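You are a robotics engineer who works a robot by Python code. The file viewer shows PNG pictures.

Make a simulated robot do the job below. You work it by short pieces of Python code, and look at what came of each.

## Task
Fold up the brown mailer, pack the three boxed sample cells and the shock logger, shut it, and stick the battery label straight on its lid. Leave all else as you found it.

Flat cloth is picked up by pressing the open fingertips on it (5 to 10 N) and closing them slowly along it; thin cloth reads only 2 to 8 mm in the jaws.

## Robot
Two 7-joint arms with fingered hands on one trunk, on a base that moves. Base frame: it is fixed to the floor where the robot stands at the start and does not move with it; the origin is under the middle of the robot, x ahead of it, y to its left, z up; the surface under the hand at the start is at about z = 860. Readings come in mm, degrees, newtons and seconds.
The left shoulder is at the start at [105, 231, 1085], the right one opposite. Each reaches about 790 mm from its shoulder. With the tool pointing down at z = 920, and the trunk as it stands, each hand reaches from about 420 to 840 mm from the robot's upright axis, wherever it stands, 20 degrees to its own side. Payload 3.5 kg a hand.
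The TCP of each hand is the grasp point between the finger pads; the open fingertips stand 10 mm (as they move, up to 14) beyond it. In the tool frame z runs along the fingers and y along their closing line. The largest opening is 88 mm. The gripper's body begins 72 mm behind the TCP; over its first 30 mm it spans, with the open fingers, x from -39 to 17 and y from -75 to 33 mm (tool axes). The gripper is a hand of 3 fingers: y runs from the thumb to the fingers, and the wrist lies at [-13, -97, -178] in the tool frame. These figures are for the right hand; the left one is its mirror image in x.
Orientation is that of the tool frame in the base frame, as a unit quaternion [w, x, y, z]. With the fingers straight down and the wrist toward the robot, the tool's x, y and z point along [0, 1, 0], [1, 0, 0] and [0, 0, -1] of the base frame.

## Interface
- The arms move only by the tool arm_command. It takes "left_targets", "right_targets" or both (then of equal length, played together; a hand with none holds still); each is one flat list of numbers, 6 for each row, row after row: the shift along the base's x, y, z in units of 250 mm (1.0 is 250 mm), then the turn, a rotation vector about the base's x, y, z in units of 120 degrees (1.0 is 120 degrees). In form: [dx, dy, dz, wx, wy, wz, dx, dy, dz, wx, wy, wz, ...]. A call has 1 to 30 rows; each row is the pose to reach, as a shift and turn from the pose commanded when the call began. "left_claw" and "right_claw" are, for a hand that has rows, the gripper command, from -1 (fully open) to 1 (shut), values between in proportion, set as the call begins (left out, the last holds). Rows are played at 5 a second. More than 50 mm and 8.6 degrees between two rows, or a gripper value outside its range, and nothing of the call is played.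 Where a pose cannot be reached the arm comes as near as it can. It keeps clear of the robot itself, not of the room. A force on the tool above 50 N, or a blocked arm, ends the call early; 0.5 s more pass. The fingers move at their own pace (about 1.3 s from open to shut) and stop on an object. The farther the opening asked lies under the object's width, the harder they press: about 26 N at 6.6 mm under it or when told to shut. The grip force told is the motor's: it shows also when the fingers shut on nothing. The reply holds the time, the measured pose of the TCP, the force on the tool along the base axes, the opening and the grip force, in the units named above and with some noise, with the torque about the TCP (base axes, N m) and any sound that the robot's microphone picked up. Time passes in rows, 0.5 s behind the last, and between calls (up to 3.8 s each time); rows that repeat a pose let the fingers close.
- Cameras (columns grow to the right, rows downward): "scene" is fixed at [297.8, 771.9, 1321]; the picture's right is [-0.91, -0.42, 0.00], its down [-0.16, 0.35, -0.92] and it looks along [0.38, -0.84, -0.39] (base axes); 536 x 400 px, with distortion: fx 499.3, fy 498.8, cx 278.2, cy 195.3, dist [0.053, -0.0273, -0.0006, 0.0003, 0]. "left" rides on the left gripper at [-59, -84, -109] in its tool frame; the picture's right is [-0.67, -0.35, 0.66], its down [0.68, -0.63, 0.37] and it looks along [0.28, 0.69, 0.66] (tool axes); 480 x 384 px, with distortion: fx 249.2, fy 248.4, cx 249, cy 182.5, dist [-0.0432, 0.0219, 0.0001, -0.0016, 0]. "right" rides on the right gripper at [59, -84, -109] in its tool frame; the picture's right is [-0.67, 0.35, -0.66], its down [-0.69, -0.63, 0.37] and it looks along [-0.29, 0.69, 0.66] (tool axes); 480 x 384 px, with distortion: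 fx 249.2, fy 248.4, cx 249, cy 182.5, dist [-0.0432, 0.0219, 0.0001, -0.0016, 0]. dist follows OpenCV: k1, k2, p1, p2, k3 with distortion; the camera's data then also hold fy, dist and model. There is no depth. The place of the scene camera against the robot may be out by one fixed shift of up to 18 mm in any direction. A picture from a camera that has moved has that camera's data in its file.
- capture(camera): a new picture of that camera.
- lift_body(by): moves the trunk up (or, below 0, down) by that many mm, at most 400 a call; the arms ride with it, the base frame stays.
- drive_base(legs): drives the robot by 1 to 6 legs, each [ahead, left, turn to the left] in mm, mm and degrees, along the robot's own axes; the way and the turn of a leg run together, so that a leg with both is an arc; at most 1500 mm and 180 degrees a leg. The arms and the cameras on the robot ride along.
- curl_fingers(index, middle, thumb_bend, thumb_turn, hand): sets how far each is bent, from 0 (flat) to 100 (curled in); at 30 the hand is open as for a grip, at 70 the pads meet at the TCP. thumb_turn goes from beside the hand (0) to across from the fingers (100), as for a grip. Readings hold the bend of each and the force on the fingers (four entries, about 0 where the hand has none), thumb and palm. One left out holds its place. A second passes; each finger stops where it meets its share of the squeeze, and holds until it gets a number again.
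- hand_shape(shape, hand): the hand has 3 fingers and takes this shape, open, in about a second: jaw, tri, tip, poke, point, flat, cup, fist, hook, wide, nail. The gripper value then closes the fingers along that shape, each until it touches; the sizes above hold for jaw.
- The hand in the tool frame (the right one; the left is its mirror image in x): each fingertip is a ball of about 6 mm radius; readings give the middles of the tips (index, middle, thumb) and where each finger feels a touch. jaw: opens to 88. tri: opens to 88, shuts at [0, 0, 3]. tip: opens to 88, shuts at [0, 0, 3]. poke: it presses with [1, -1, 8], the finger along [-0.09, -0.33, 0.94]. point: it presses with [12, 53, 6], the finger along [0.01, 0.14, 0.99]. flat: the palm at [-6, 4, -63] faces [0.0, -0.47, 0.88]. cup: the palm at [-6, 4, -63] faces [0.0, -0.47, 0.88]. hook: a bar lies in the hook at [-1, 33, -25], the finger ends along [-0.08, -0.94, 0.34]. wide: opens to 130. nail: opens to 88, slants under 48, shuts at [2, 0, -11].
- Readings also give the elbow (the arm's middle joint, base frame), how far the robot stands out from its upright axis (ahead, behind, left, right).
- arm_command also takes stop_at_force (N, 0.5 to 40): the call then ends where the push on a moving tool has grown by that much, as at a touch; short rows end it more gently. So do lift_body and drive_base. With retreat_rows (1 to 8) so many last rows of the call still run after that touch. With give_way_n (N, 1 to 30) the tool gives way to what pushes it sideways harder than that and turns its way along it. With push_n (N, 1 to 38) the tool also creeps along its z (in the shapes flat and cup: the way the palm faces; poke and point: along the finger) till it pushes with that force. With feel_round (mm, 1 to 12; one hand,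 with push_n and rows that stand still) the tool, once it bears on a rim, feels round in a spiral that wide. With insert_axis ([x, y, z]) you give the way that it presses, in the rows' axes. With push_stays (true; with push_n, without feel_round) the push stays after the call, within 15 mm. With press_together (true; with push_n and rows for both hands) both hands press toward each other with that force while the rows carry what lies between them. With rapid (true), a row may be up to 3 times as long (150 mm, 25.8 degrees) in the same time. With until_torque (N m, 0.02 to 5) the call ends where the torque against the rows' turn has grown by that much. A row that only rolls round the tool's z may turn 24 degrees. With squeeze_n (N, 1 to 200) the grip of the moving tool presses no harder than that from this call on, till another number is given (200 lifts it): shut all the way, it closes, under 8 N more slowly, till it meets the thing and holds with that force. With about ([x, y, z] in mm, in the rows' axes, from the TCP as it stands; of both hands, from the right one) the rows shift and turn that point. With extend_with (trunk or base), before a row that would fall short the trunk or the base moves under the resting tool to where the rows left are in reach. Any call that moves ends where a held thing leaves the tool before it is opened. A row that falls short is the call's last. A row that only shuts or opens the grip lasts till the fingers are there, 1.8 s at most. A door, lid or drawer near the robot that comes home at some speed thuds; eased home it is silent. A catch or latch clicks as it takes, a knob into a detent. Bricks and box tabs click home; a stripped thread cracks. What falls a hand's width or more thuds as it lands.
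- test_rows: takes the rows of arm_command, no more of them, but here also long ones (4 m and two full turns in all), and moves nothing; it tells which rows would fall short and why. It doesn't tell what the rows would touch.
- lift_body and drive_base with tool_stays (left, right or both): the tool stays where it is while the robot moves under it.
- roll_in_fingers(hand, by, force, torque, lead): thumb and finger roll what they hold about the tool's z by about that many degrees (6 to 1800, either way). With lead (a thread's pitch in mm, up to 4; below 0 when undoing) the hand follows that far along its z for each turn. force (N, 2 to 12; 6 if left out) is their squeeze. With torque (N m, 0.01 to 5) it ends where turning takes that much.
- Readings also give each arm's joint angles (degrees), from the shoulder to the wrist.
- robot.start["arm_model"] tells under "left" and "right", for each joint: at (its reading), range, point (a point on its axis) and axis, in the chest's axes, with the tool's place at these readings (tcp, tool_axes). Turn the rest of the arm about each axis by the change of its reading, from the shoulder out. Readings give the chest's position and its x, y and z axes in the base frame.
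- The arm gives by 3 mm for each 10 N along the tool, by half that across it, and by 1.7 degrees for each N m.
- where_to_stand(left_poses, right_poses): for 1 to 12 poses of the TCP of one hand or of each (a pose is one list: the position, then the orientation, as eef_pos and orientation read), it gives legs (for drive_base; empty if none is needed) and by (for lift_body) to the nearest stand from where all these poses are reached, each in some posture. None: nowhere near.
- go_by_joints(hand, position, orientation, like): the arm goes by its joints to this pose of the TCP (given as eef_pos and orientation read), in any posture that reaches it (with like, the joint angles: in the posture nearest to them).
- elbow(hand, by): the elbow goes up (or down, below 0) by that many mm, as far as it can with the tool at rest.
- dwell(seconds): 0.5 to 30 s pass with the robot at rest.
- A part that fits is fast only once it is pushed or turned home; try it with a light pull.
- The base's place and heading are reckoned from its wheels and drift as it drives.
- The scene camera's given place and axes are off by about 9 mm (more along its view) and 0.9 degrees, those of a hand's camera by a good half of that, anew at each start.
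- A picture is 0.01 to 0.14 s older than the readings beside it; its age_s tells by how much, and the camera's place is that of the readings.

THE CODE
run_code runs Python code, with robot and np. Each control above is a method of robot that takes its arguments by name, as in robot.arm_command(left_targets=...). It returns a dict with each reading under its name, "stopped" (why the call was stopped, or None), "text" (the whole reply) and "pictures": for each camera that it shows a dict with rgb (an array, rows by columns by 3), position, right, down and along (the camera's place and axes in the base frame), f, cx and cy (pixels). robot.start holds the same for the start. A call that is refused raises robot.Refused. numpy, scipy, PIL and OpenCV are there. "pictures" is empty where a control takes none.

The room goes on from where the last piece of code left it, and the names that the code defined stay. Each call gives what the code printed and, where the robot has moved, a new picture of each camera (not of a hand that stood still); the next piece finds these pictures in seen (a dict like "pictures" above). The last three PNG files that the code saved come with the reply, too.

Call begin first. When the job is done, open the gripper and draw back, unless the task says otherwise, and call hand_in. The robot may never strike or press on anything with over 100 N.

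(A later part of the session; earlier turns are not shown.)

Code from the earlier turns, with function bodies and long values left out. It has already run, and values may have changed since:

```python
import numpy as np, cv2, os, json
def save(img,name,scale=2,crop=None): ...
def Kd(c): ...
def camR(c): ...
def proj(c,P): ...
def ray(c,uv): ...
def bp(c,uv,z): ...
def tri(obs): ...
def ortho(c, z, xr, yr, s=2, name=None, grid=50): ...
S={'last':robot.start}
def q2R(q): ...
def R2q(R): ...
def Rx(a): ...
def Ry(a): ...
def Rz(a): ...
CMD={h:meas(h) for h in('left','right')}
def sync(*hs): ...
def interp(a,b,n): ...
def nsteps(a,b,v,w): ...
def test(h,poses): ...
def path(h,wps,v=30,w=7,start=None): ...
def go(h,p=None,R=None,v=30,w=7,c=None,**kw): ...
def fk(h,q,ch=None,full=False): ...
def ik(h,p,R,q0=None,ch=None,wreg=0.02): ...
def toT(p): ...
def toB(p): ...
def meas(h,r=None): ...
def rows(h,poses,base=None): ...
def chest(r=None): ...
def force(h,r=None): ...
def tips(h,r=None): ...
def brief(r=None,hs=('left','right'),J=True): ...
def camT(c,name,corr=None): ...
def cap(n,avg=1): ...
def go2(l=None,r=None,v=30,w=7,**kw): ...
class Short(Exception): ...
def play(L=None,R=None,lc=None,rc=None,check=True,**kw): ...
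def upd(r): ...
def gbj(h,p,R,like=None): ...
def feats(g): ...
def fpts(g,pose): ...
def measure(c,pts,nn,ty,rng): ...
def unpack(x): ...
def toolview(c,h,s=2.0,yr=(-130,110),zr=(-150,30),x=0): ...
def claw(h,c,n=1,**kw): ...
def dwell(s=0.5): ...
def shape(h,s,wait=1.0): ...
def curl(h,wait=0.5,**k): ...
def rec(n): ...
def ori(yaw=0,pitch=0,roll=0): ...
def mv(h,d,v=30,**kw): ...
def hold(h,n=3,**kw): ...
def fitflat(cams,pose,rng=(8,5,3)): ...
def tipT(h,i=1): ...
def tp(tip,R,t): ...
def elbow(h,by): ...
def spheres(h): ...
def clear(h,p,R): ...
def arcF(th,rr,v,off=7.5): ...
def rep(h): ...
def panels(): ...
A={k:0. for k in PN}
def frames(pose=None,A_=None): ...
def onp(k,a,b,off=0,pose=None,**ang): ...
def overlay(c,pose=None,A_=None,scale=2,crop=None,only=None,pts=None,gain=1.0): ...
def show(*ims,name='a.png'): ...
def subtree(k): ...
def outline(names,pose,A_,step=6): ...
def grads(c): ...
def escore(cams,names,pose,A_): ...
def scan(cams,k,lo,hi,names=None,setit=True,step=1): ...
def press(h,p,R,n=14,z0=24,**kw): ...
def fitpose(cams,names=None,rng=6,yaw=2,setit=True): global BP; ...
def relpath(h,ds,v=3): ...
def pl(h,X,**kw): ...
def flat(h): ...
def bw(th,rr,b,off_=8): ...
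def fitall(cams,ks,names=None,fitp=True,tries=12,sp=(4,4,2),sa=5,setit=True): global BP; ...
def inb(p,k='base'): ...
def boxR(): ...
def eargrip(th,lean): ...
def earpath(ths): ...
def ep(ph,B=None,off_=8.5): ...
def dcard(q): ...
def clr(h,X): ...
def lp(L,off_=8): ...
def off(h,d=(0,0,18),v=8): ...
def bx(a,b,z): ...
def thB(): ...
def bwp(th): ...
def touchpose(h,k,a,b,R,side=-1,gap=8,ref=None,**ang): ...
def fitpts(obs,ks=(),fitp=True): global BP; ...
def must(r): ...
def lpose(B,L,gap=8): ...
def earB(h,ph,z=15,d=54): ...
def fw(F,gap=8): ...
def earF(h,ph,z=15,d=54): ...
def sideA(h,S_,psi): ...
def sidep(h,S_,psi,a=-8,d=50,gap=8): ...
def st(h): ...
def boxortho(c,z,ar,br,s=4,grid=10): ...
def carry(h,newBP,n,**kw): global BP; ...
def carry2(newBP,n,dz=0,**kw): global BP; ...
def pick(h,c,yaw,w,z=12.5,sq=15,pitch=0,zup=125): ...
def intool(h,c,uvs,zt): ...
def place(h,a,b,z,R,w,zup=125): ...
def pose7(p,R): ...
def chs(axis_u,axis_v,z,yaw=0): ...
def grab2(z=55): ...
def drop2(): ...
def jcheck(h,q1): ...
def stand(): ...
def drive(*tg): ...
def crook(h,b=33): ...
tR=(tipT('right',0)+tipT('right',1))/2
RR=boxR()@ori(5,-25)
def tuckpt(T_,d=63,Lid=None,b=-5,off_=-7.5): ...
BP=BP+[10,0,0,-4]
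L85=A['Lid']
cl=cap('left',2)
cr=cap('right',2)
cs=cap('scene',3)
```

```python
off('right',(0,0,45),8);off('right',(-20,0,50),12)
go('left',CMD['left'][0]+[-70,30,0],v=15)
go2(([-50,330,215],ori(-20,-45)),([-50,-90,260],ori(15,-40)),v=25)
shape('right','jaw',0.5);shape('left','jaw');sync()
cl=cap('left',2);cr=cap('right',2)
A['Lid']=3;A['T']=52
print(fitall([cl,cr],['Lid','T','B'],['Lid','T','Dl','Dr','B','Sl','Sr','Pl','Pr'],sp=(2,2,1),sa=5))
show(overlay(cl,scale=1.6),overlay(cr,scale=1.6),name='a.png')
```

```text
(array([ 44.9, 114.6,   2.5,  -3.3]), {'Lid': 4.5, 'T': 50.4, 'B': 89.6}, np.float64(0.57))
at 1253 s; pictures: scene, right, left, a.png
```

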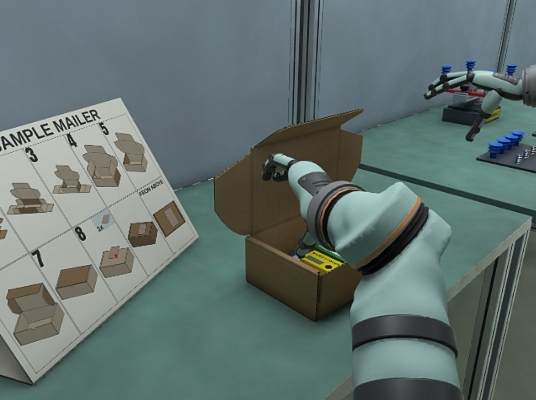

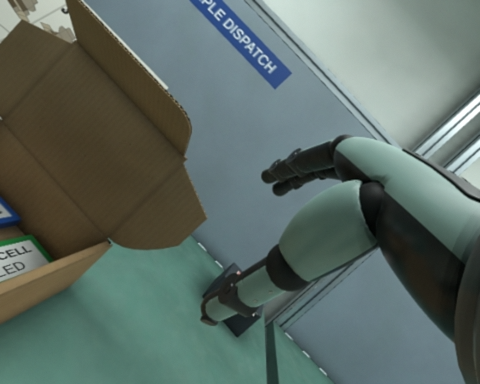

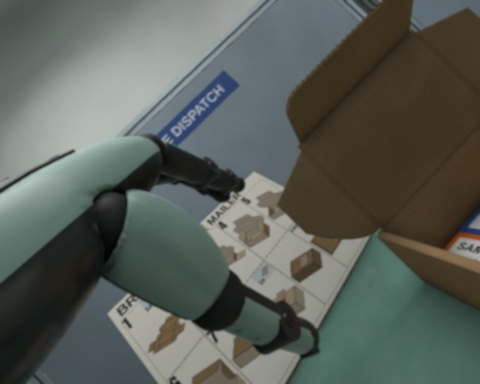

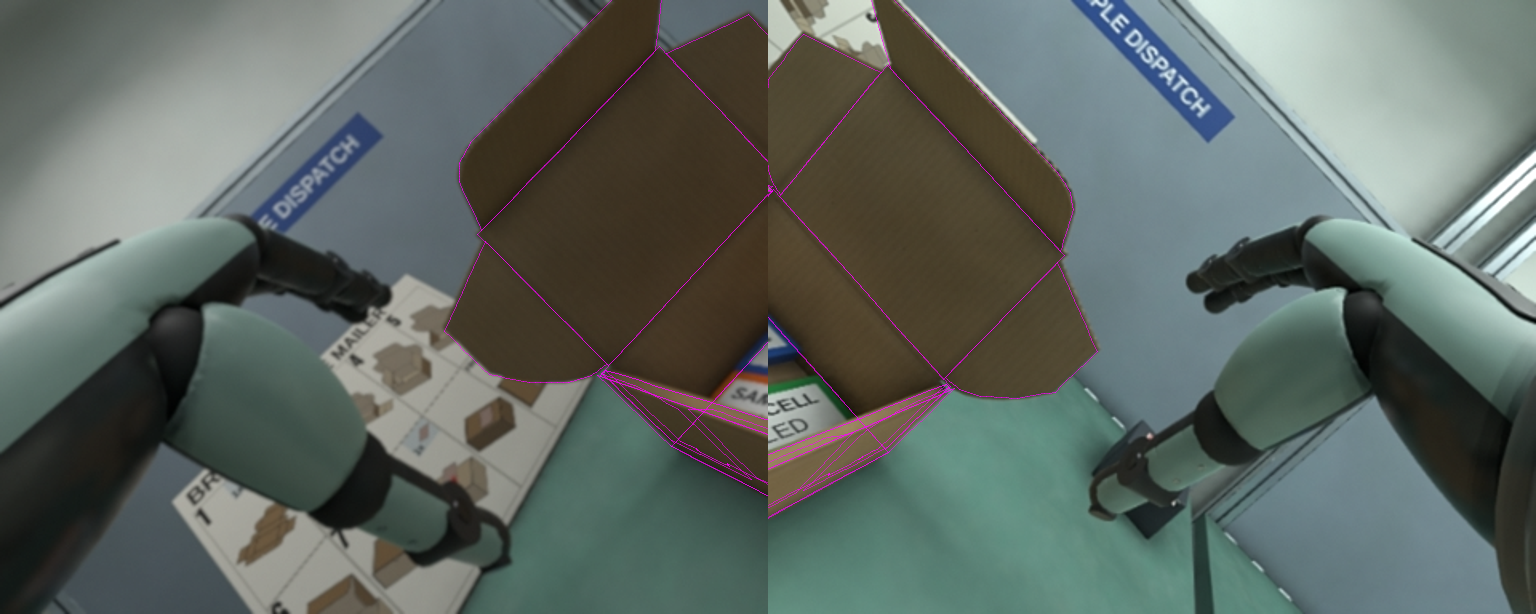

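```python
def tuckgrip(b,yaw,d=57,**ang):
    Rk,t=frames(None,{**A,**ang})['T']
    z=-Rk[:,0];y=-Rk[:,2];R=np.c_[np.cross(y,z),y,z]
    R=cv2.Rodrigues(y*np.radians(yaw))[0]@R
    return onp('T',305.8+d,b,0,**ang),R
p,hd=stand();drive((p[0]+35,p[1],hd))
cl=cap('left',2);cr=cap('right',2)
print(fitall([cl,cr],['Lid','T','B'],['Lid','T','Dl','Dr','B','Sl','Sr','Pl','Pr'],sp=(3,2,1),sa=3))
p,R=tuckgrip(68,22);print(inb(p),R.round(2))
X=path('right',[(p-R[:,2]*70+[0,-60,0],R),(p-R[:,2]*45,R)],v=20);print(clr('right',X))
pl('right',X,rc=-0.2);dwell()
cl=cap('left',2);cr=cap('right',2)
print(fitall([cl,cr],['Lid','T'],['Lid','T','Dl','Dr','B','Sl','Sr','Pl','Pr'],sp=(3,2,1),sa=3))
show(overlay(cl,scale=1.6),overlay(cr,scale=1.6),name='a.png');print(inb(tuckgrip(68,22)[0]));st('right')
```

```text
None (array([-589.1267786 ,  113.80746344]), -0.20000000000000284)
(array([ 43.1, 116.1,   2.5,  -3.4]), {'Lid': 4.7, 'T': 51.4, 'B': 88.6}, np.float64(0.44))
[ 23.40533639  68.         262.08870187] [[-0.25  0.58  0.78]
 [ 0.94 -0.03  0.33]
 [ 0.22  0.82 -0.54]]
('table', [270, 279, 265, 258, 246, 294, 308, 323, 324], 'card', 411)
(array([ 39.4, 115.6,   2.5,  -3.1]), {'Lid': 4.0, 'T': 50.2}, np.float64(0.31))
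[ 26.50612329  68.         263.72863355]
right [[13.6, 58.4, 311.6], [17.4, 45.3, 309.8], [-23.3, 53.7, 257.6]] F [0.2 0.1 0.1] [0.0, 0.0, 0.0, 0.0, 0.0, 0.0] [46.0, 46.0, 46.0, 99.0] []
at 1264 s; pictures: scene, right, left, a.png
```

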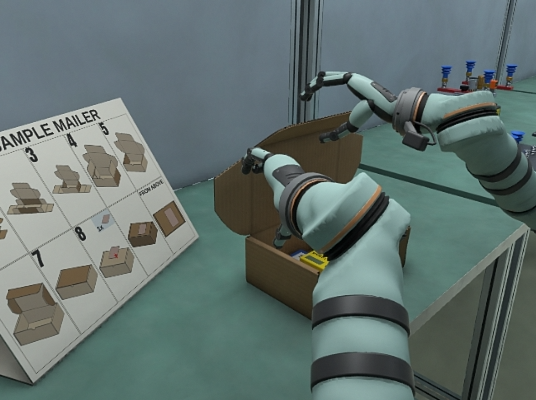

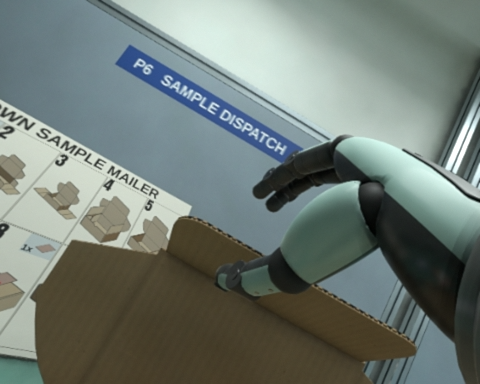

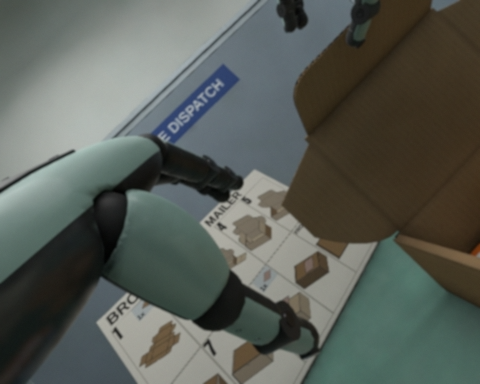

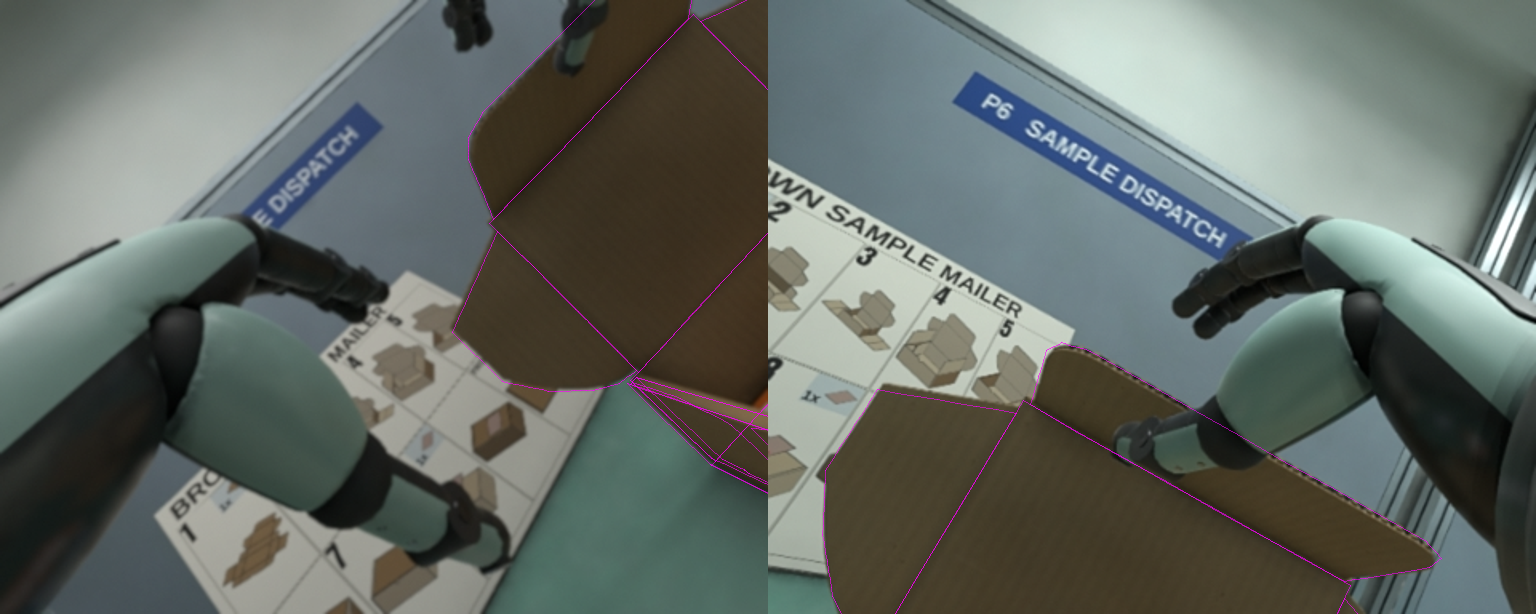

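```python
p,R=tuckgrip(68,22,d=55)
must(go('right',p,R,v=10,stop_at_force=3))
claw('right',1,9,squeeze_n=22);st('right');print(S['last']['right_opening'])
A['Lid']=89-A['B'];go('right',*tuckgrip(68,22,d=55),v=6,w=2);st('right')
crook('left',50)
for i in range(2):curl('left',index=52,middle=53,wait=0.5)
print(S['last']['left_fingertips']);sync('left')
tL=(tipT('left',0)+tipT('left',1))/2
RL=boxR()@Rx(-78)@ori(0,-27)
def dustpt(sg,al,d=60,s=90,off_=-7.5,**ang):
    k='Dl' if sg>0 else 'Dr';return onp(k,157+s,sg*(106.8+d),off_,**{k:al},**ang)
s0=dustpt(1,0,58,90,-22);print(inb(s0))
X=path('left',[tp(s0+[-70,80,10],RL,tL),tp(s0+[0,45,5],RL,tL)],v=20);print(clr('left',X))
pl('left',X);dwell()
must(go('left',*tp(s0,RL,tL),v=8,stop_at_force=3));st('left');brief()
```

```text
right [[31.7, 72.4, 264.7], [36.6, 57.7, 262.2], [27.1, 67.6, 257.5]] F [0.4 2.4 1.3] [15.0, 7.8, 0.0, 0.1, 22.2, 0.1] [70.0, 71.0, 69.0, 100.0] []
0.0
right [[41.4, 72.2, 267.7], [45.6, 60.1, 265.5], [36.5, 67.3, 259.5]] F [-0.2  0.9  0.4] [14.7, 7.4, 0.0, 0.0, 21.9, 0.0] [70.0, 71.0, 69.0, 100.0] []
[[-9.9, 82.4, -21.1], [9.2, 88.8, -16.2], [-91.5, -33.2, -72.8]] [0.0, 0.0, 18.0, 0.0]
[[-5.1, 29.0, 2.7], [9.3, 29.4, 4.2], [-90.3, -38.7, -77.2]] [50.0, 49.0, 0.0, 4.0]
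[[-4.9, 26.7, 2.2], [9.5, 25.1, 4.5], [-90.3, -38.7, -77.2]]
[102.00133105 164.8        170.17667167]
('table', [217, 210, 140, 139, 133, 166, 171, 190, 173], 'card', 152)
left [[103.0, 163.9, 177.2], [102.6, 164.1, 162.5], [8.7, 186.6, 269.2]] F [ 0.1  0.1 -0.1] [0.0, 0.0, 0.1, 0.1, 0.0, 0.0] [51.0, 53.0, 0.0, 4.0] []
t 1291.1 stopped: None
  left [125.9 266.1 171.3] F [ 0.1  0.1 -0.1] open 118.5 ff [0.0, 0.0, 0.1, 0.1, 0.0, 0.0] J [48, 30, -10, 80, 64, -35, 71]
  right [ 82.5 181.8 266.6] F [-1.  -0.5  1.4] open 0.0 ff [14.1, 8.7, 0.0, 0.1, 21.7, 0.1] J [72, 13, -34, 87, 9, -70, 83]
at 1291 s; pictures: scene, right, left
```

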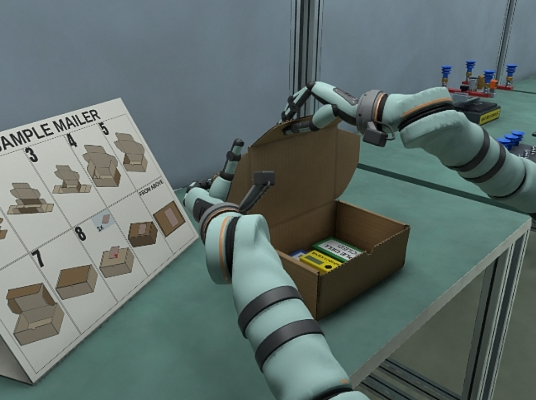

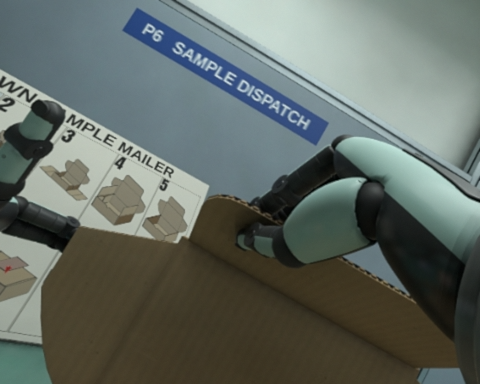

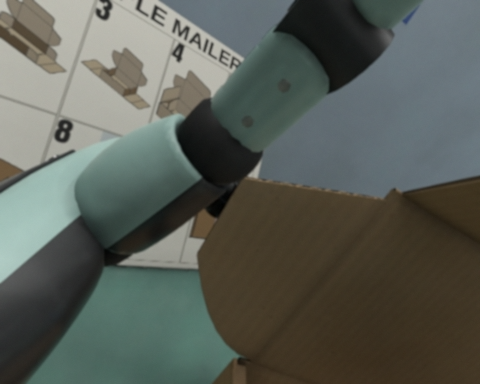

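```python
for seg in([0,12,24,36],[48,60]):
    X=path('left',[tp(dustpt(1,t),RL,tL) for t in seg],v=7)
    r=pl('left',X,stop_at_force=7);st('left');st('right')
    if r['stopped']:break
cl=cap('left',2);cr=cap('right',2)
A['Dl']=56
print(fitall([cl,cr],['Lid','Dl'],['Lid','T','Dl','Dr','B','Sl','Pl'],sp=(2,2,2),sa=4))
show(overlay(cl,scale=1.6),overlay(cr,scale=1.6),name='a.png')
```

```text
left [[52.0, 160.9, 178.5], [51.8, 162.3, 164.6], [-42.4, 183.5, 270.4]] F [1.7 0.7 0.1] [1.8, 0.1, 0.0, 0.0, 0.0, 0.1] [51.0, 52.0, 0.0, 4.0] []
right [[41.6, 73.8, 266.9], [46.1, 60.9, 263.8], [36.0, 68.6, 259.7]] F [-0.8  0.4  2.2] [13.8, 8.4, 0.0, 0.1, 21.2, 0.0] [70.0, 71.0, 70.0, 100.0] []
left [[33.6, 145.5, 176.4], [31.0, 146.4, 164.2], [-61.8, 167.9, 269.8]] F [1.9 2.3 0. ] [1.6, 0.6, 0.1, 0.0, 0.0, 0.0] [51.0, 52.0, 0.0, 4.0] []
right [[41.6, 73.8, 266.8], [46.1, 60.9, 263.7], [36.0, 68.6, 259.6]] F [-0.8 -0.1  2.8] [13.8, 8.3, 0.1, 0.1, 21.1, 0.0] [70.0, 71.0, 70.0, 100.0] []
(array([ 35.2, 114.1,   2.5,  -1.2]), {'Lid': -0.4, 'Dl': 54.4}, np.float64(0.38))
at 1295 s; pictures: scene, left, a.png
```

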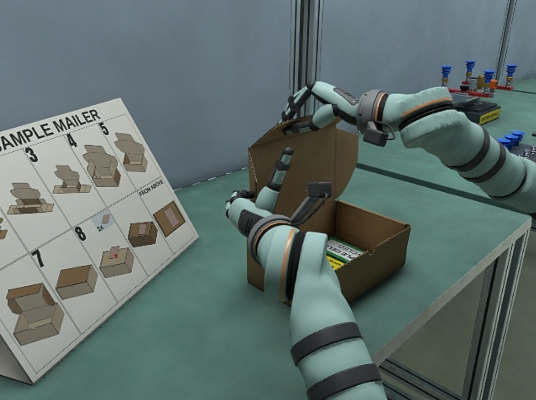

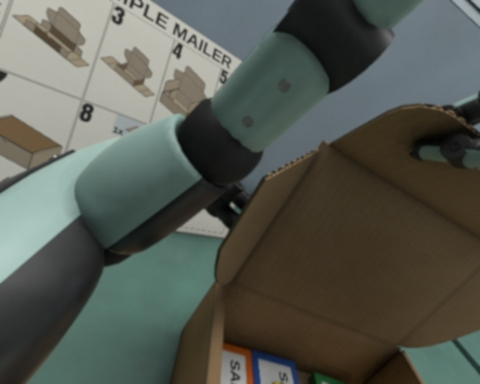

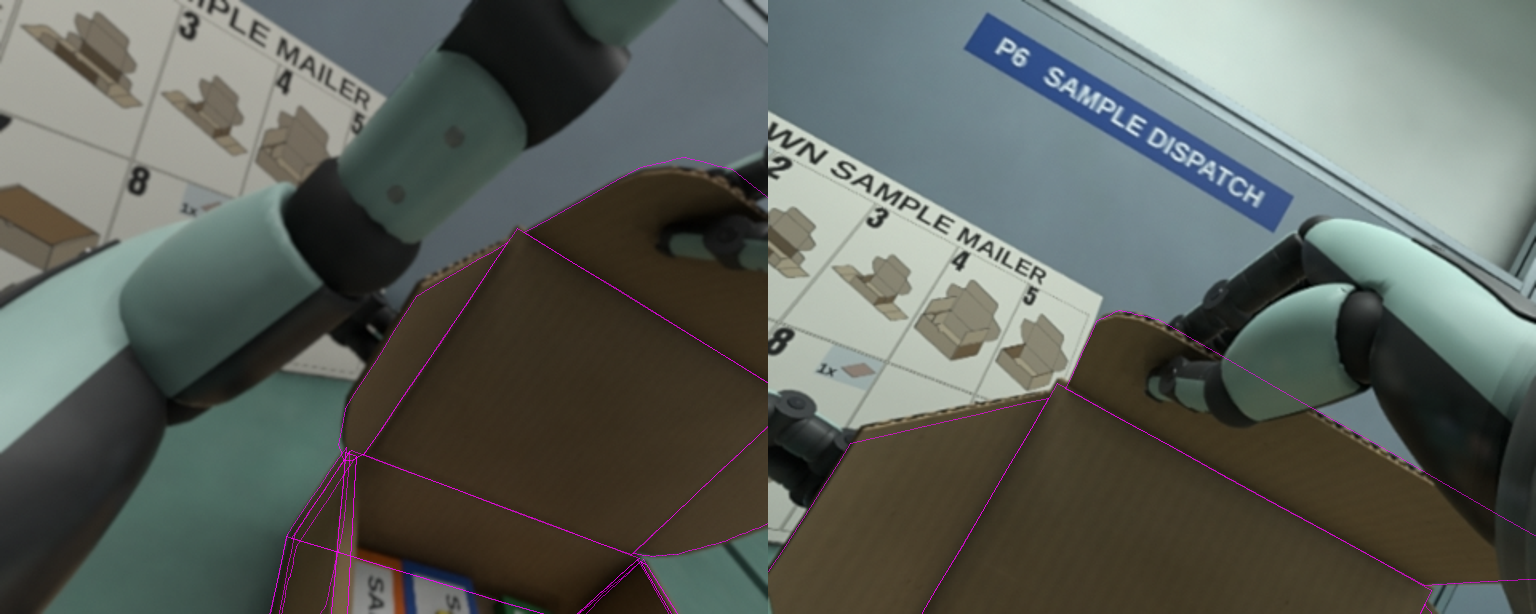

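```python
for seg in([66,78],[90,101]):
    X=path('left',[tp(dustpt(1,t),RL,tL) for t in seg],v=7)
    r=pl('left',X,stop_at_force=5);st('left');st('right')
    if r['stopped']:break
cl=cap('left',2);cr=cap('right',2)
A['Dl']=96
print(fitall([cl,cr],['Lid','Dl','T'],['Lid','T','Dl','Dr','B','Sl','Pl'],sp=(2,2,2),sa=4))
show(overlay(cl,scale=1.6),overlay(cr,scale=1.6),name='a.png')
```

```text
left [[24.9, 124.8, 176.0], [24.5, 125.6, 163.3], [-68.7, 151.8, 268.7]] F [ 0.4  2.  -0.1] [1.6, 0.1, 0.1, 0.0, 0.1, 0.0] [52.0, 52.0, 0.0, 4.0] []
right [[48.1, 75.8, 267.1], [52.2, 59.6, 262.8], [43.3, 68.6, 258.8]] F [-0.3  0.8  2.6] [15.0, 8.9, 0.1, 0.0, 22.6, 0.0] [70.0, 71.0, 69.0, 100.0] []
left [[23.0, 99.5, 179.6], [22.0, 102.3, 162.8], [-69.6, 126.7, 269.9]] F [0.8 1.3 0. ] [1.3, 0.0, 0.1, 0.0, 0.1, 0.1] [52.0, 53.0, 0.0, 4.0] []
right [[48.2, 73.4, 265.6], [52.4, 64.9, 264.2], [42.8, 68.7, 259.2]] F [-0.3 -0.5  1. ] [15.2, 9.0, 0.0, 0.1, 22.4, 0.0] [70.0, 71.0, 69.0, 100.0] []
(array([ 35.8, 113.8,   2.5,  -0.9]), {'Lid': -0.4, 'Dl': 93.6, 'T': 53.7}, np.float64(0.42))
at 1299 s; pictures: scene, left, a.png
```

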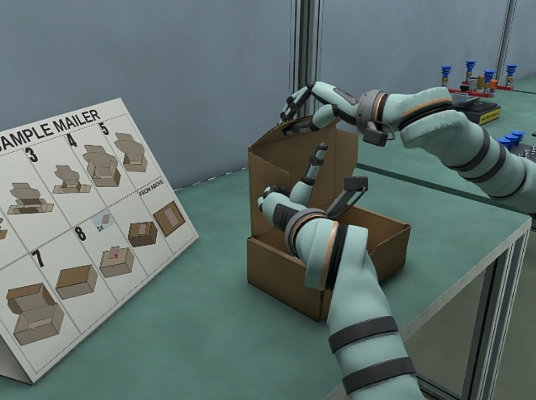

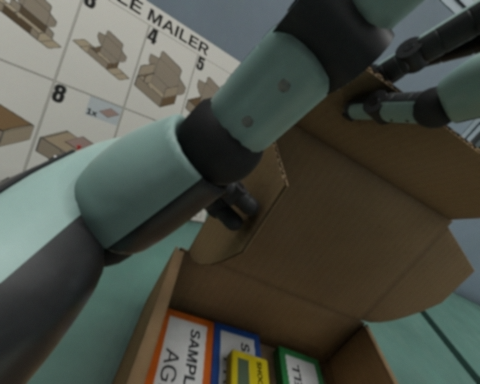

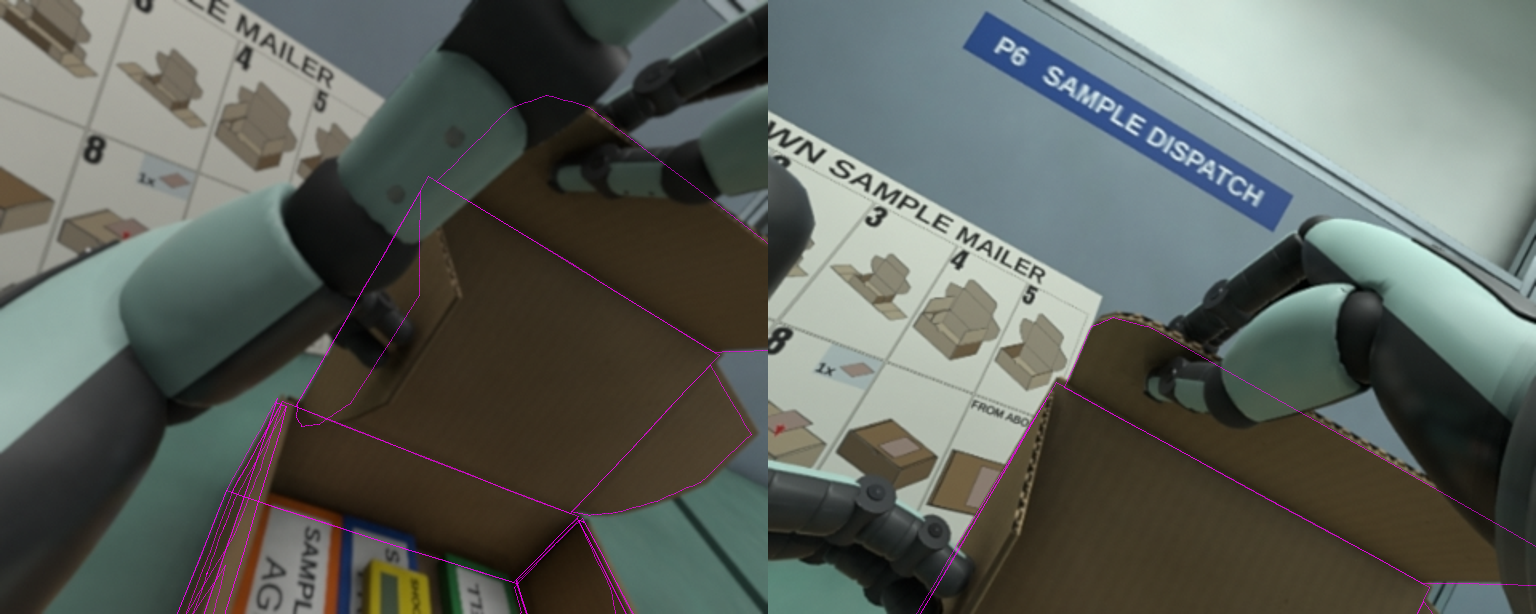

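```python
print(scan([cl,cr],'Dl',95,120))
off('left',(5,45,0),8);off('left',(-30,50,10),15)
claw('right',-0.2,7);off('right',-CMD['right'][1][:,2]*55,12)
go2(([-40,330,235],ori(-25,-45)),([-50,-90,260],ori(15,-40)),v=25)
shape('left','jaw');sync()
cl=cap('left',2);cr=cap('right',2)
A['Lid']=2;A['T']=52;A['Dl']=70
print(fitall([cl,cr],['Lid','T','Dl'],['Lid','T','Dl','Dr','B','Sl','Sr','Pl','Pr'],sp=(2,2,1),sa=5))
show(overlay(cl,scale=1.6),overlay(cr,scale=1.6),name='a.png')
```

```text
('Dl', 95.0, 0.49, 0.41)
(array([ 41. , 113.5,   2.5,  -2.2]), {'Lid': 1.8, 'T': 51.4, 'Dl': 64.7}, np.float64(0.58))
at 1312 s; pictures: scene, right, left, a.png
```

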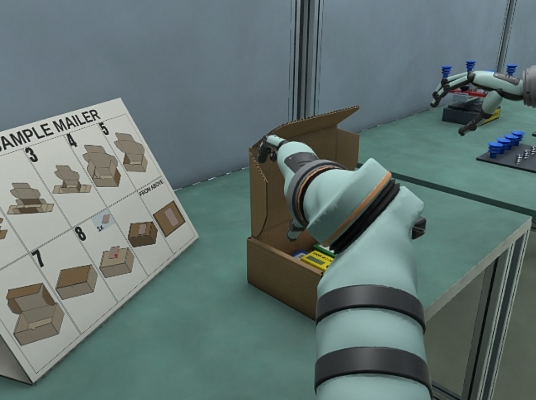

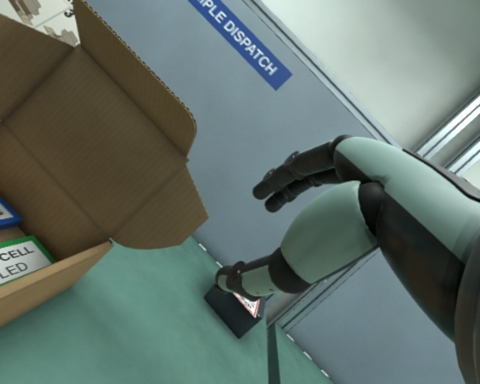

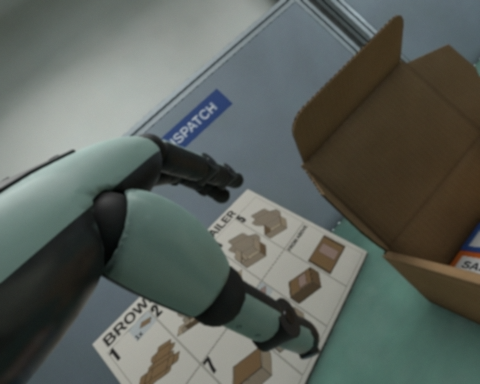

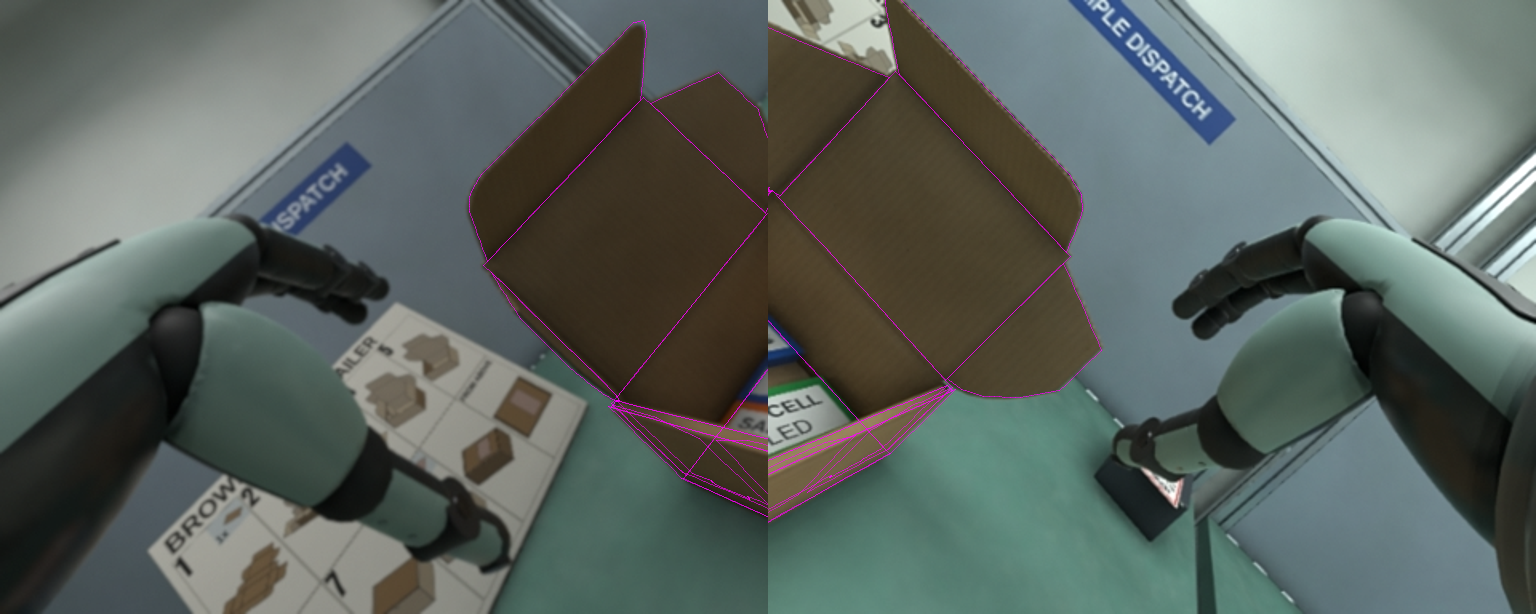

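```python
BP[0]-=3.5
crook('right',50)
for i in range(2):curl('right',index=52,middle=53,wait=0.5)
print(S['last']['right_fingertips']);sync('right')
tR=(tipT('right',0)+tipT('right',1))/2
RR=boxR()@Rx(78)@ori(0,-27)
s0=dustpt(-1,0,58,90,-24)
X=path('right',[tp(s0+[-70,-80,10],RR,tR)],v=20);print(clr('right',X));pl('right',X)
p,R=tuckgrip(-68,-22,d=55)
X=path('left',[(p-R[:,2]*80+[0,80,0],R),(p-R[:,2]*45,R)],v=20);pl('left',X,lc=-0.2);dwell()
must(go('left',p,R,v=10,stop_at_force=3))
claw('left',1,9,squeeze_n=22);st('left')
A['Lid']=88-A['B'];go('left',*tuckgrip(-68,-22,d=55),v=6,w=2);st('left')
s0=dustpt(-1,0,58,90,-22)
go('right',*tp(s0+[0,-45,5],RR,tR),v=20);dwell()
must(go('right',*tp(s0,RR,tR),v=8,stop_at_force=3));st('right')
cl=cap('left',2);cr=cap('right',2)
print(fitall([cl,cr],['Lid','T'],['Lid','T','Dl','Dr','B','Sr','Pr'],sp=(2,2,1),sa=3))
show(overlay(cl,scale=1.6),overlay(cr,scale=1.6),name='a.png')
```

```text
[[9.5, 81.0, -20.2], [-8.7, 88.8, -16.2], [91.0, -39.2, -75.7]] [0.0, 0.0, 0.0, 0.0]
[[5.1, 27.3, 2.6], [-10.2, 27.1, 2.8], [91.0, -39.2, -75.7]] [50.0, 50.0, 0.0, 0.0]
[[5.2, 26.3, 2.5], [-9.8, 24.7, 3.3], [91.0, -39.2, -75.7]]
('table', [232, 215, 146, 145, 138, 172, 177, 196, 178], 'card', 488)
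left [[36.7, -72.7, 262.4], [40.7, -62.0, 260.6], [31.8, -68.8, 253.7]] F [0.5 0.7 0.1] [13.3, 8.3, 0.0, 0.1, 21.2, 0.1] [71.0, 71.0, 68.0, 100.0] []
left [[43.8, -72.2, 264.7], [47.8, -61.5, 262.8], [38.5, -68.3, 256.2]] F [0.3 1.7 0.8] [13.7, 7.8, 0.1, 0.1, 21.6, 0.0] [70.0, 71.0, 68.0, 100.0] []
right [[105.4, -163.4, 177.9], [104.3, -165.1, 162.9], [11.9, -185.1, 268.8]] F [-0.8  0.9 -0.2] [0.0, 0.0, 0.0, 0.0, 0.0, 0.1] [52.0, 53.0, 0.0, 1.0] []
(array([ 38.3, 115.7,   2.5,  -3.3]), {'Lid': -1.0, 'T': 55.2}, np.float64(0.22))
at 1342 s; pictures: scene, right, left, a.png
```

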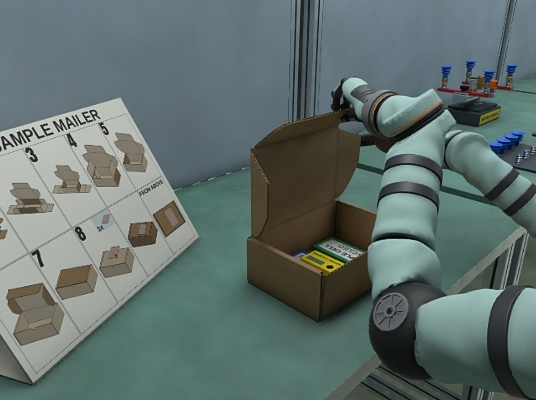

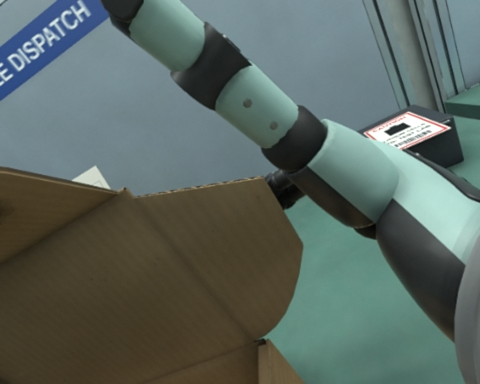

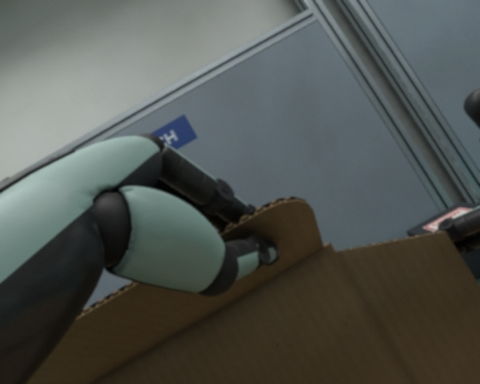

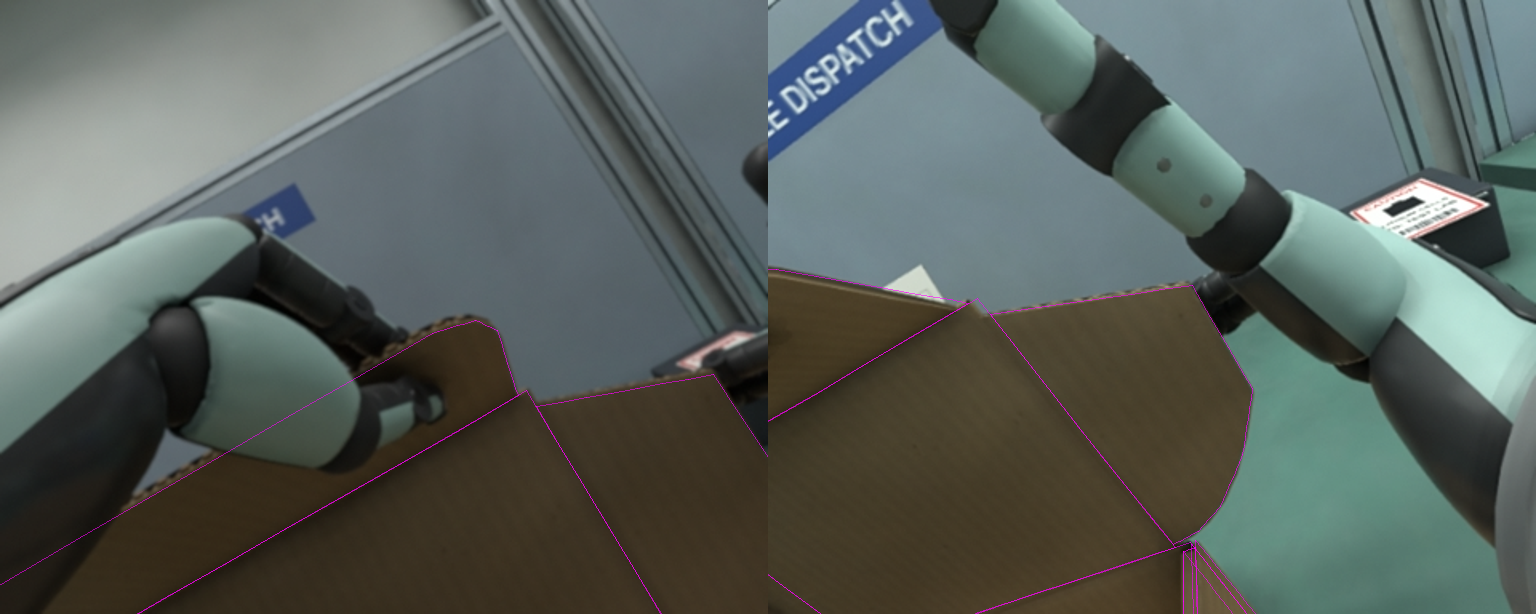

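```python
for seg in([0,12,24,36],[48,60,72],[86,100]):
    X=path('right',[tp(dustpt(-1,t),RR,tR) for t in seg],v=7)
    r=pl('right',X,stop_at_force=6);st('left');st('right')
    if r['stopped']:break
cl=cap('left',2);cr=cap('right',2)
A['Dr']=100
print(fitall([cl,cr],['Lid','Dr','T'],['Lid','T','Dl','Dr','B','Sr','Pr'],sp=(2,2,2),sa=4))
show(overlay(cl,scale=1.6),overlay(cr,scale=1.6),name='a.png')
```

```text
left [[43.3, -73.1, 264.5], [46.7, -62.2, 261.9], [36.6, -70.2, 257.0]] F [-2.1  1.2  2.3] [13.8, 8.8, 0.1, 0.0, 21.8, 0.0] [70.0, 71.0, 68.0, 100.0] []
right [[55.5, -158.1, 179.8], [53.0, -162.1, 166.1], [-39.6, -183.0, 270.6]] F [ 1.8 -1.8  0.7] [1.9, 0.4, 0.0, 0.1, 0.0, 0.1] [51.0, 52.0, 0.0, 1.0] []
left [[43.7, -73.1, 264.3], [47.1, -62.2, 261.7], [37.0, -70.3, 256.8]] F [-1.1  0.8  2.5] [13.7, 9.0, 0.0, 0.0, 21.7, 0.0] [70.0, 71.0, 68.0, 100.0] []
right [[30.4, -131.7, 180.5], [31.8, -135.4, 166.4], [-62.8, -155.7, 271.7]] F [ 1.8 -1.8 -0.7] [2.0, 0.0, 0.0, 0.1, 0.0, 0.0] [51.0, 50.0, 0.0, 1.0] []
left [[43.7, -73.1, 264.3], [47.1, -62.2, 261.7], [37.0, -70.3, 256.8]] F [-0.3  0.8  1.4] [13.5, 8.9, 0.0, 0.0, 21.6, 0.0] [70.0, 71.0, 68.0, 100.0] []
right [[19.7, -99.2, 179.1], [22.2, -105.7, 167.0], [-69.0, -127.2, 271.7]] F [ 0.5 -2.1  0.1] [1.7, 0.0, 0.1, 0.0, 0.0, 0.1] [56.0, 54.0, 0.0, 1.0] []
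(array([ 37.8, 113.9,   2.5,  -2.3]), {'Lid': 2.5, 'Dr': 99.3, 'T': 48.5}, np.float64(0.43))
at 1348 s; pictures: scene, right, a.png
```

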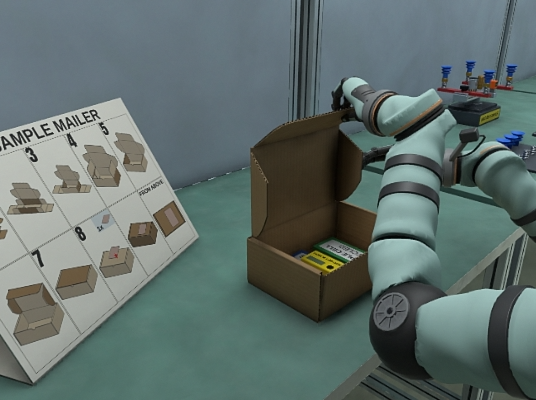

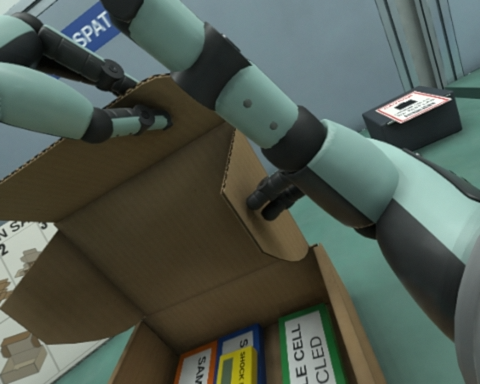

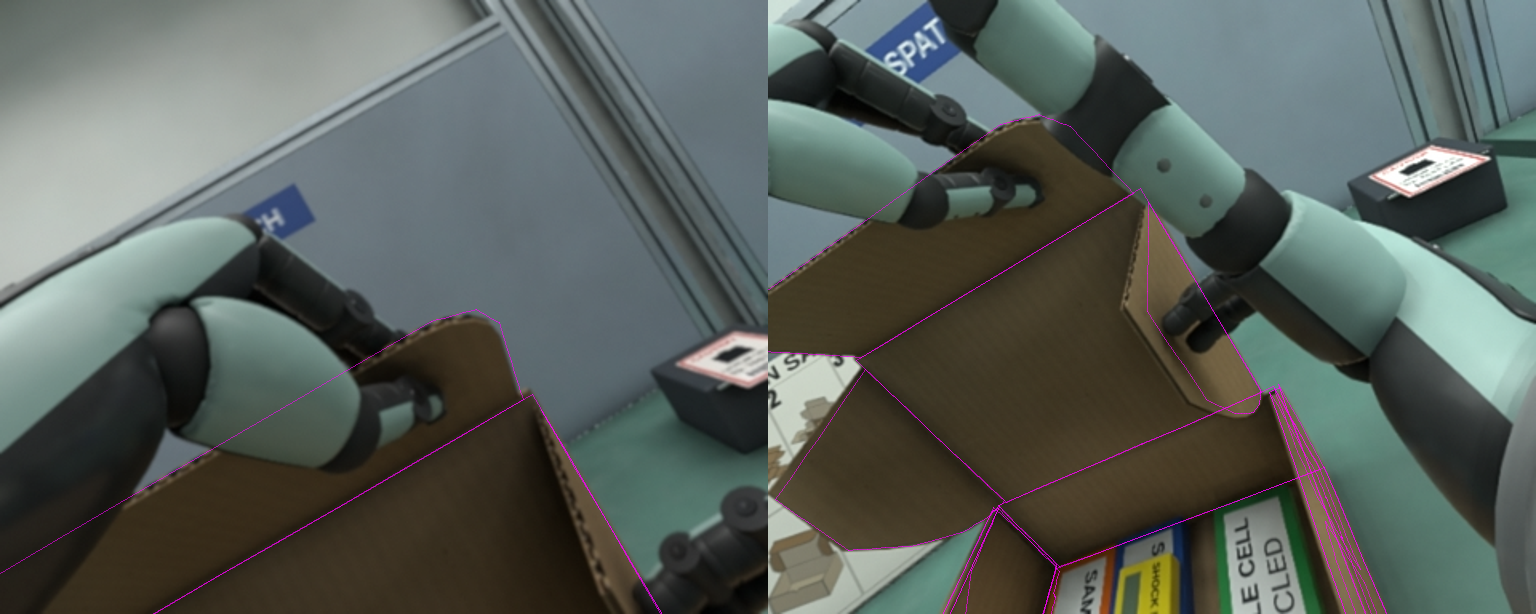

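```python
off('right',(5,-45,0),8);off('right',(-20,-40,10),15)
claw('left',-0.2,7);off('left',-CMD['left'][1][:,2]*55,12)
go('left',[-40,300,290],ori(-25,-45),v=25)
crook('left',50)
for i in range(2):curl('left',index=52,middle=53,wait=0.5);curl('right',index=52,middle=53,wait=0)
sync()
tL=tipT('left',0);tR=tipT('right',0);print(tL,tR)
RL=boxR()@Rx(-68)@ori(0,-20);RR=boxR()@Rx(68)@ori(0,-20)
XL=path('left',[tp(bx(0,200,230),RL,tL),tp(bx(35,175,200),RL,tL)],v=20);XR=path('right',[tp(bx(35,-175,200),RR,tR)],v=20)
print(clr('left',XL),clr('right',XR));play(L=XL,R=XR);dwell()
cl=cap('left',2);cr=cap('right',2)
A['Dr']=65;A['Dl']=65
print(fitall([cl,cr],['Lid','T','Dl','Dr'],['Lid','T','Dl','Dr','B','Sl','Sr','Pl','Pr','F'],sp=(2,2,1),sa=3))
show(overlay(cl,scale=1.6),overlay(cr,scale=1.6),name='a.png')
```

```text
[[-9.7, 81.3, -20.4], [9.0, 89.2, -16.1], [-89.8, -35.9, -74.0]] [0.0, 0.0, 10.0, 0.0]
[[-5.5, 28.2, 3.5], [10.2, 28.4, 3.2], [-90.1, -36.8, -75.0]] [50.0, 50.0, 6.0, 0.0]
[-5.  26.3  3.4] [ 5.2 25.9  3.6]
('table', [256, 242, 175, 179, 176, 197, 201, 218, 201], 'card', 227) ('table', [245, 229, 161, 162, 158, 185, 190, 208, 191], 'card', 442)
(array([ 35.8, 115.8,   2.5,  -2.6]), {'Lid': 1.7, 'T': 51.0, 'Dl': 65.1, 'Dr': 59.9}, np.float64(0.54))
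at 1376 s; pictures: scene, right, left, a.png
```

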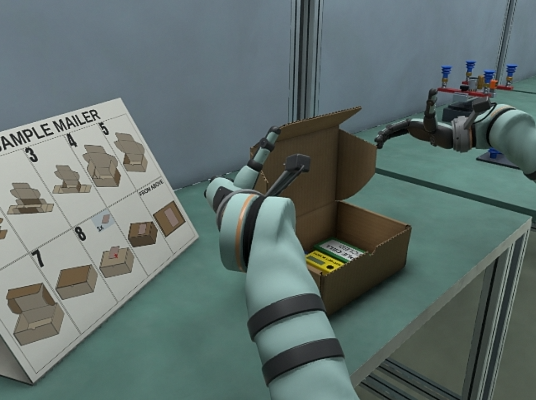

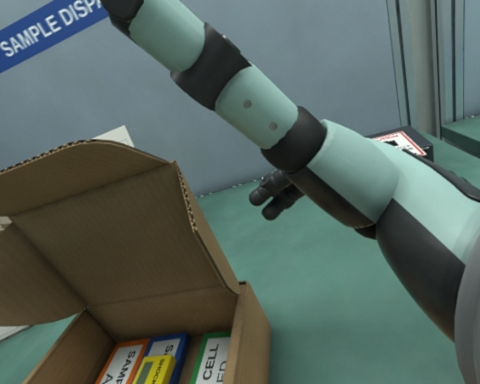

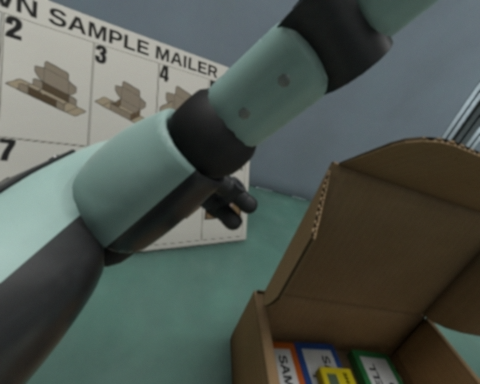

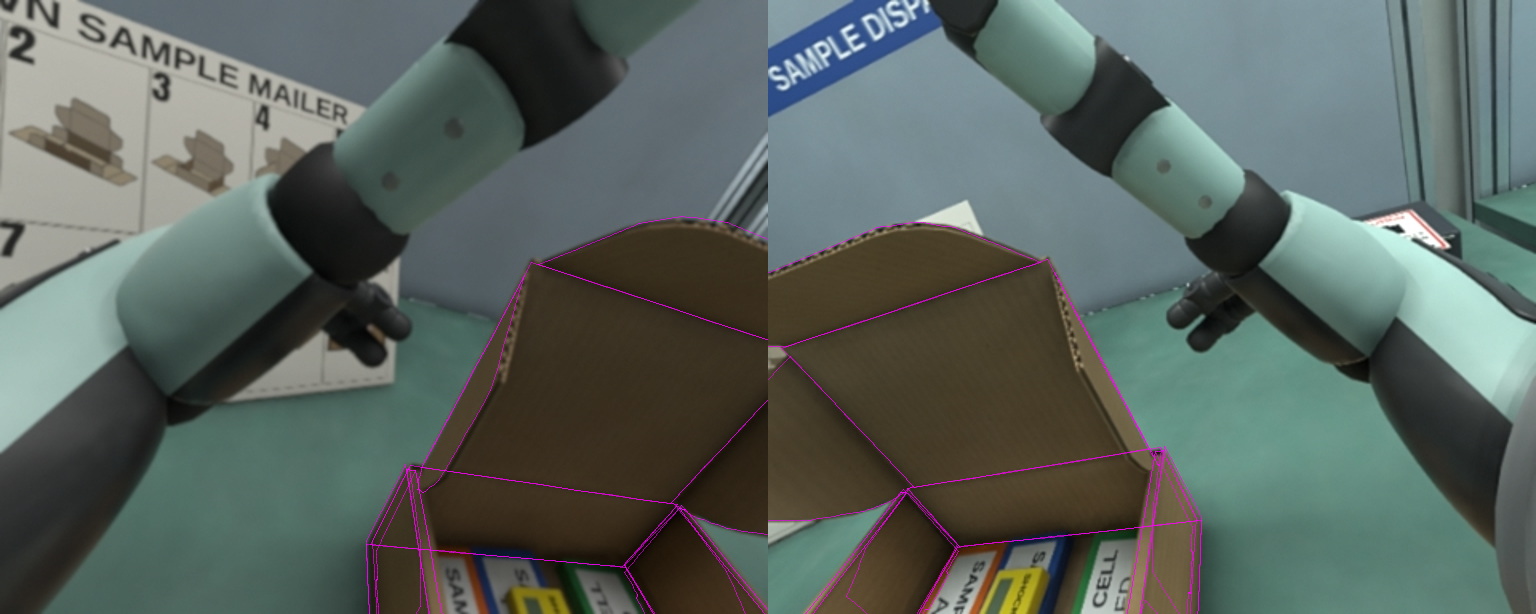

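```python
def both(al,d=30,s=116,Lid=None,**kw):
    k={} if Lid is None else dict(Lid=Lid)
    return tp(dustpt(1,al,d,s,-7.5,**k),RL,tL),tp(dustpt(-1,al,d,s,-7.5,**k),RR,tR)
l,r_=both(90)
go2((l[0]+boxR()@[0,28,0],l[1]),(r_[0]+boxR()@[0,-28,0],r_[1]),v=12);dwell();st('left');st('right')
go2(*both(90),v=3,stop_at_force=7);dwell();st('left');st('right')
go2(*both(96),v=2,stop_at_force=7);dwell();st('left');st('right')
cl=cap('left',2);cr=cap('right',2)
A['Dr']=A['Dl']=96
show(overlay(cl,scale=1.6),overlay(cr,scale=1.6),name='a.png')
```

```text
left [[46.6, 141.4, 197.3], [45.3, 146.7, 183.4], [-41.2, 156.5, 295.5]] F [-0.6 -1.1 -1.7] [0.0, 0.1, 0.1, 0.0, 0.0, 0.0] [52.0, 53.0, 3.0, 0.0] []
right [[48.8, -141.9, 196.7], [47.0, -147.6, 184.3], [-38.8, -159.0, 294.9]] F [ 0.4 -0.5  1. ] [0.0, 0.1, 0.1, 0.0, 0.0, 0.0] [52.0, 54.0, 0.0, 1.0] []
left [[47.3, 116.3, 195.5], [45.7, 120.3, 183.1], [-40.8, 130.1, 295.2]] F [0.7 2.1 0.5] [1.2, 0.1, 0.0, 0.1, 0.0, 0.0] [50.0, 53.0, 2.0, 0.0] []
right [[53.0, -116.4, 197.2], [47.4, -118.9, 183.8], [-38.7, -130.3, 294.1]] F [-0.5 -1.  -0.2] [1.5, 0.0, 0.0, 0.0, 0.0, 0.1] [48.0, 54.0, 0.0, 1.0] []
left [[39.9, 109.0, 197.7], [44.7, 116.1, 182.7], [-41.2, 126.3, 294.8]] F [ 0.6  1.7 -0.3] [2.1, 0.0, 0.0, 0.1, 0.1, 0.0] [59.0, 53.0, 2.0, 0.0] []
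right [[44.6, -107.3, 197.3], [46.6, -116.6, 183.2], [-39.5, -128.0, 293.5]] F [-0.4 -2.8 -0.7] [2.9, 0.0, 0.0, 0.0, 0.0, 0.0] [54.0, 54.0, 0.0, 1.0] []
at 1382 s; pictures: scene, right, left, a.png
```

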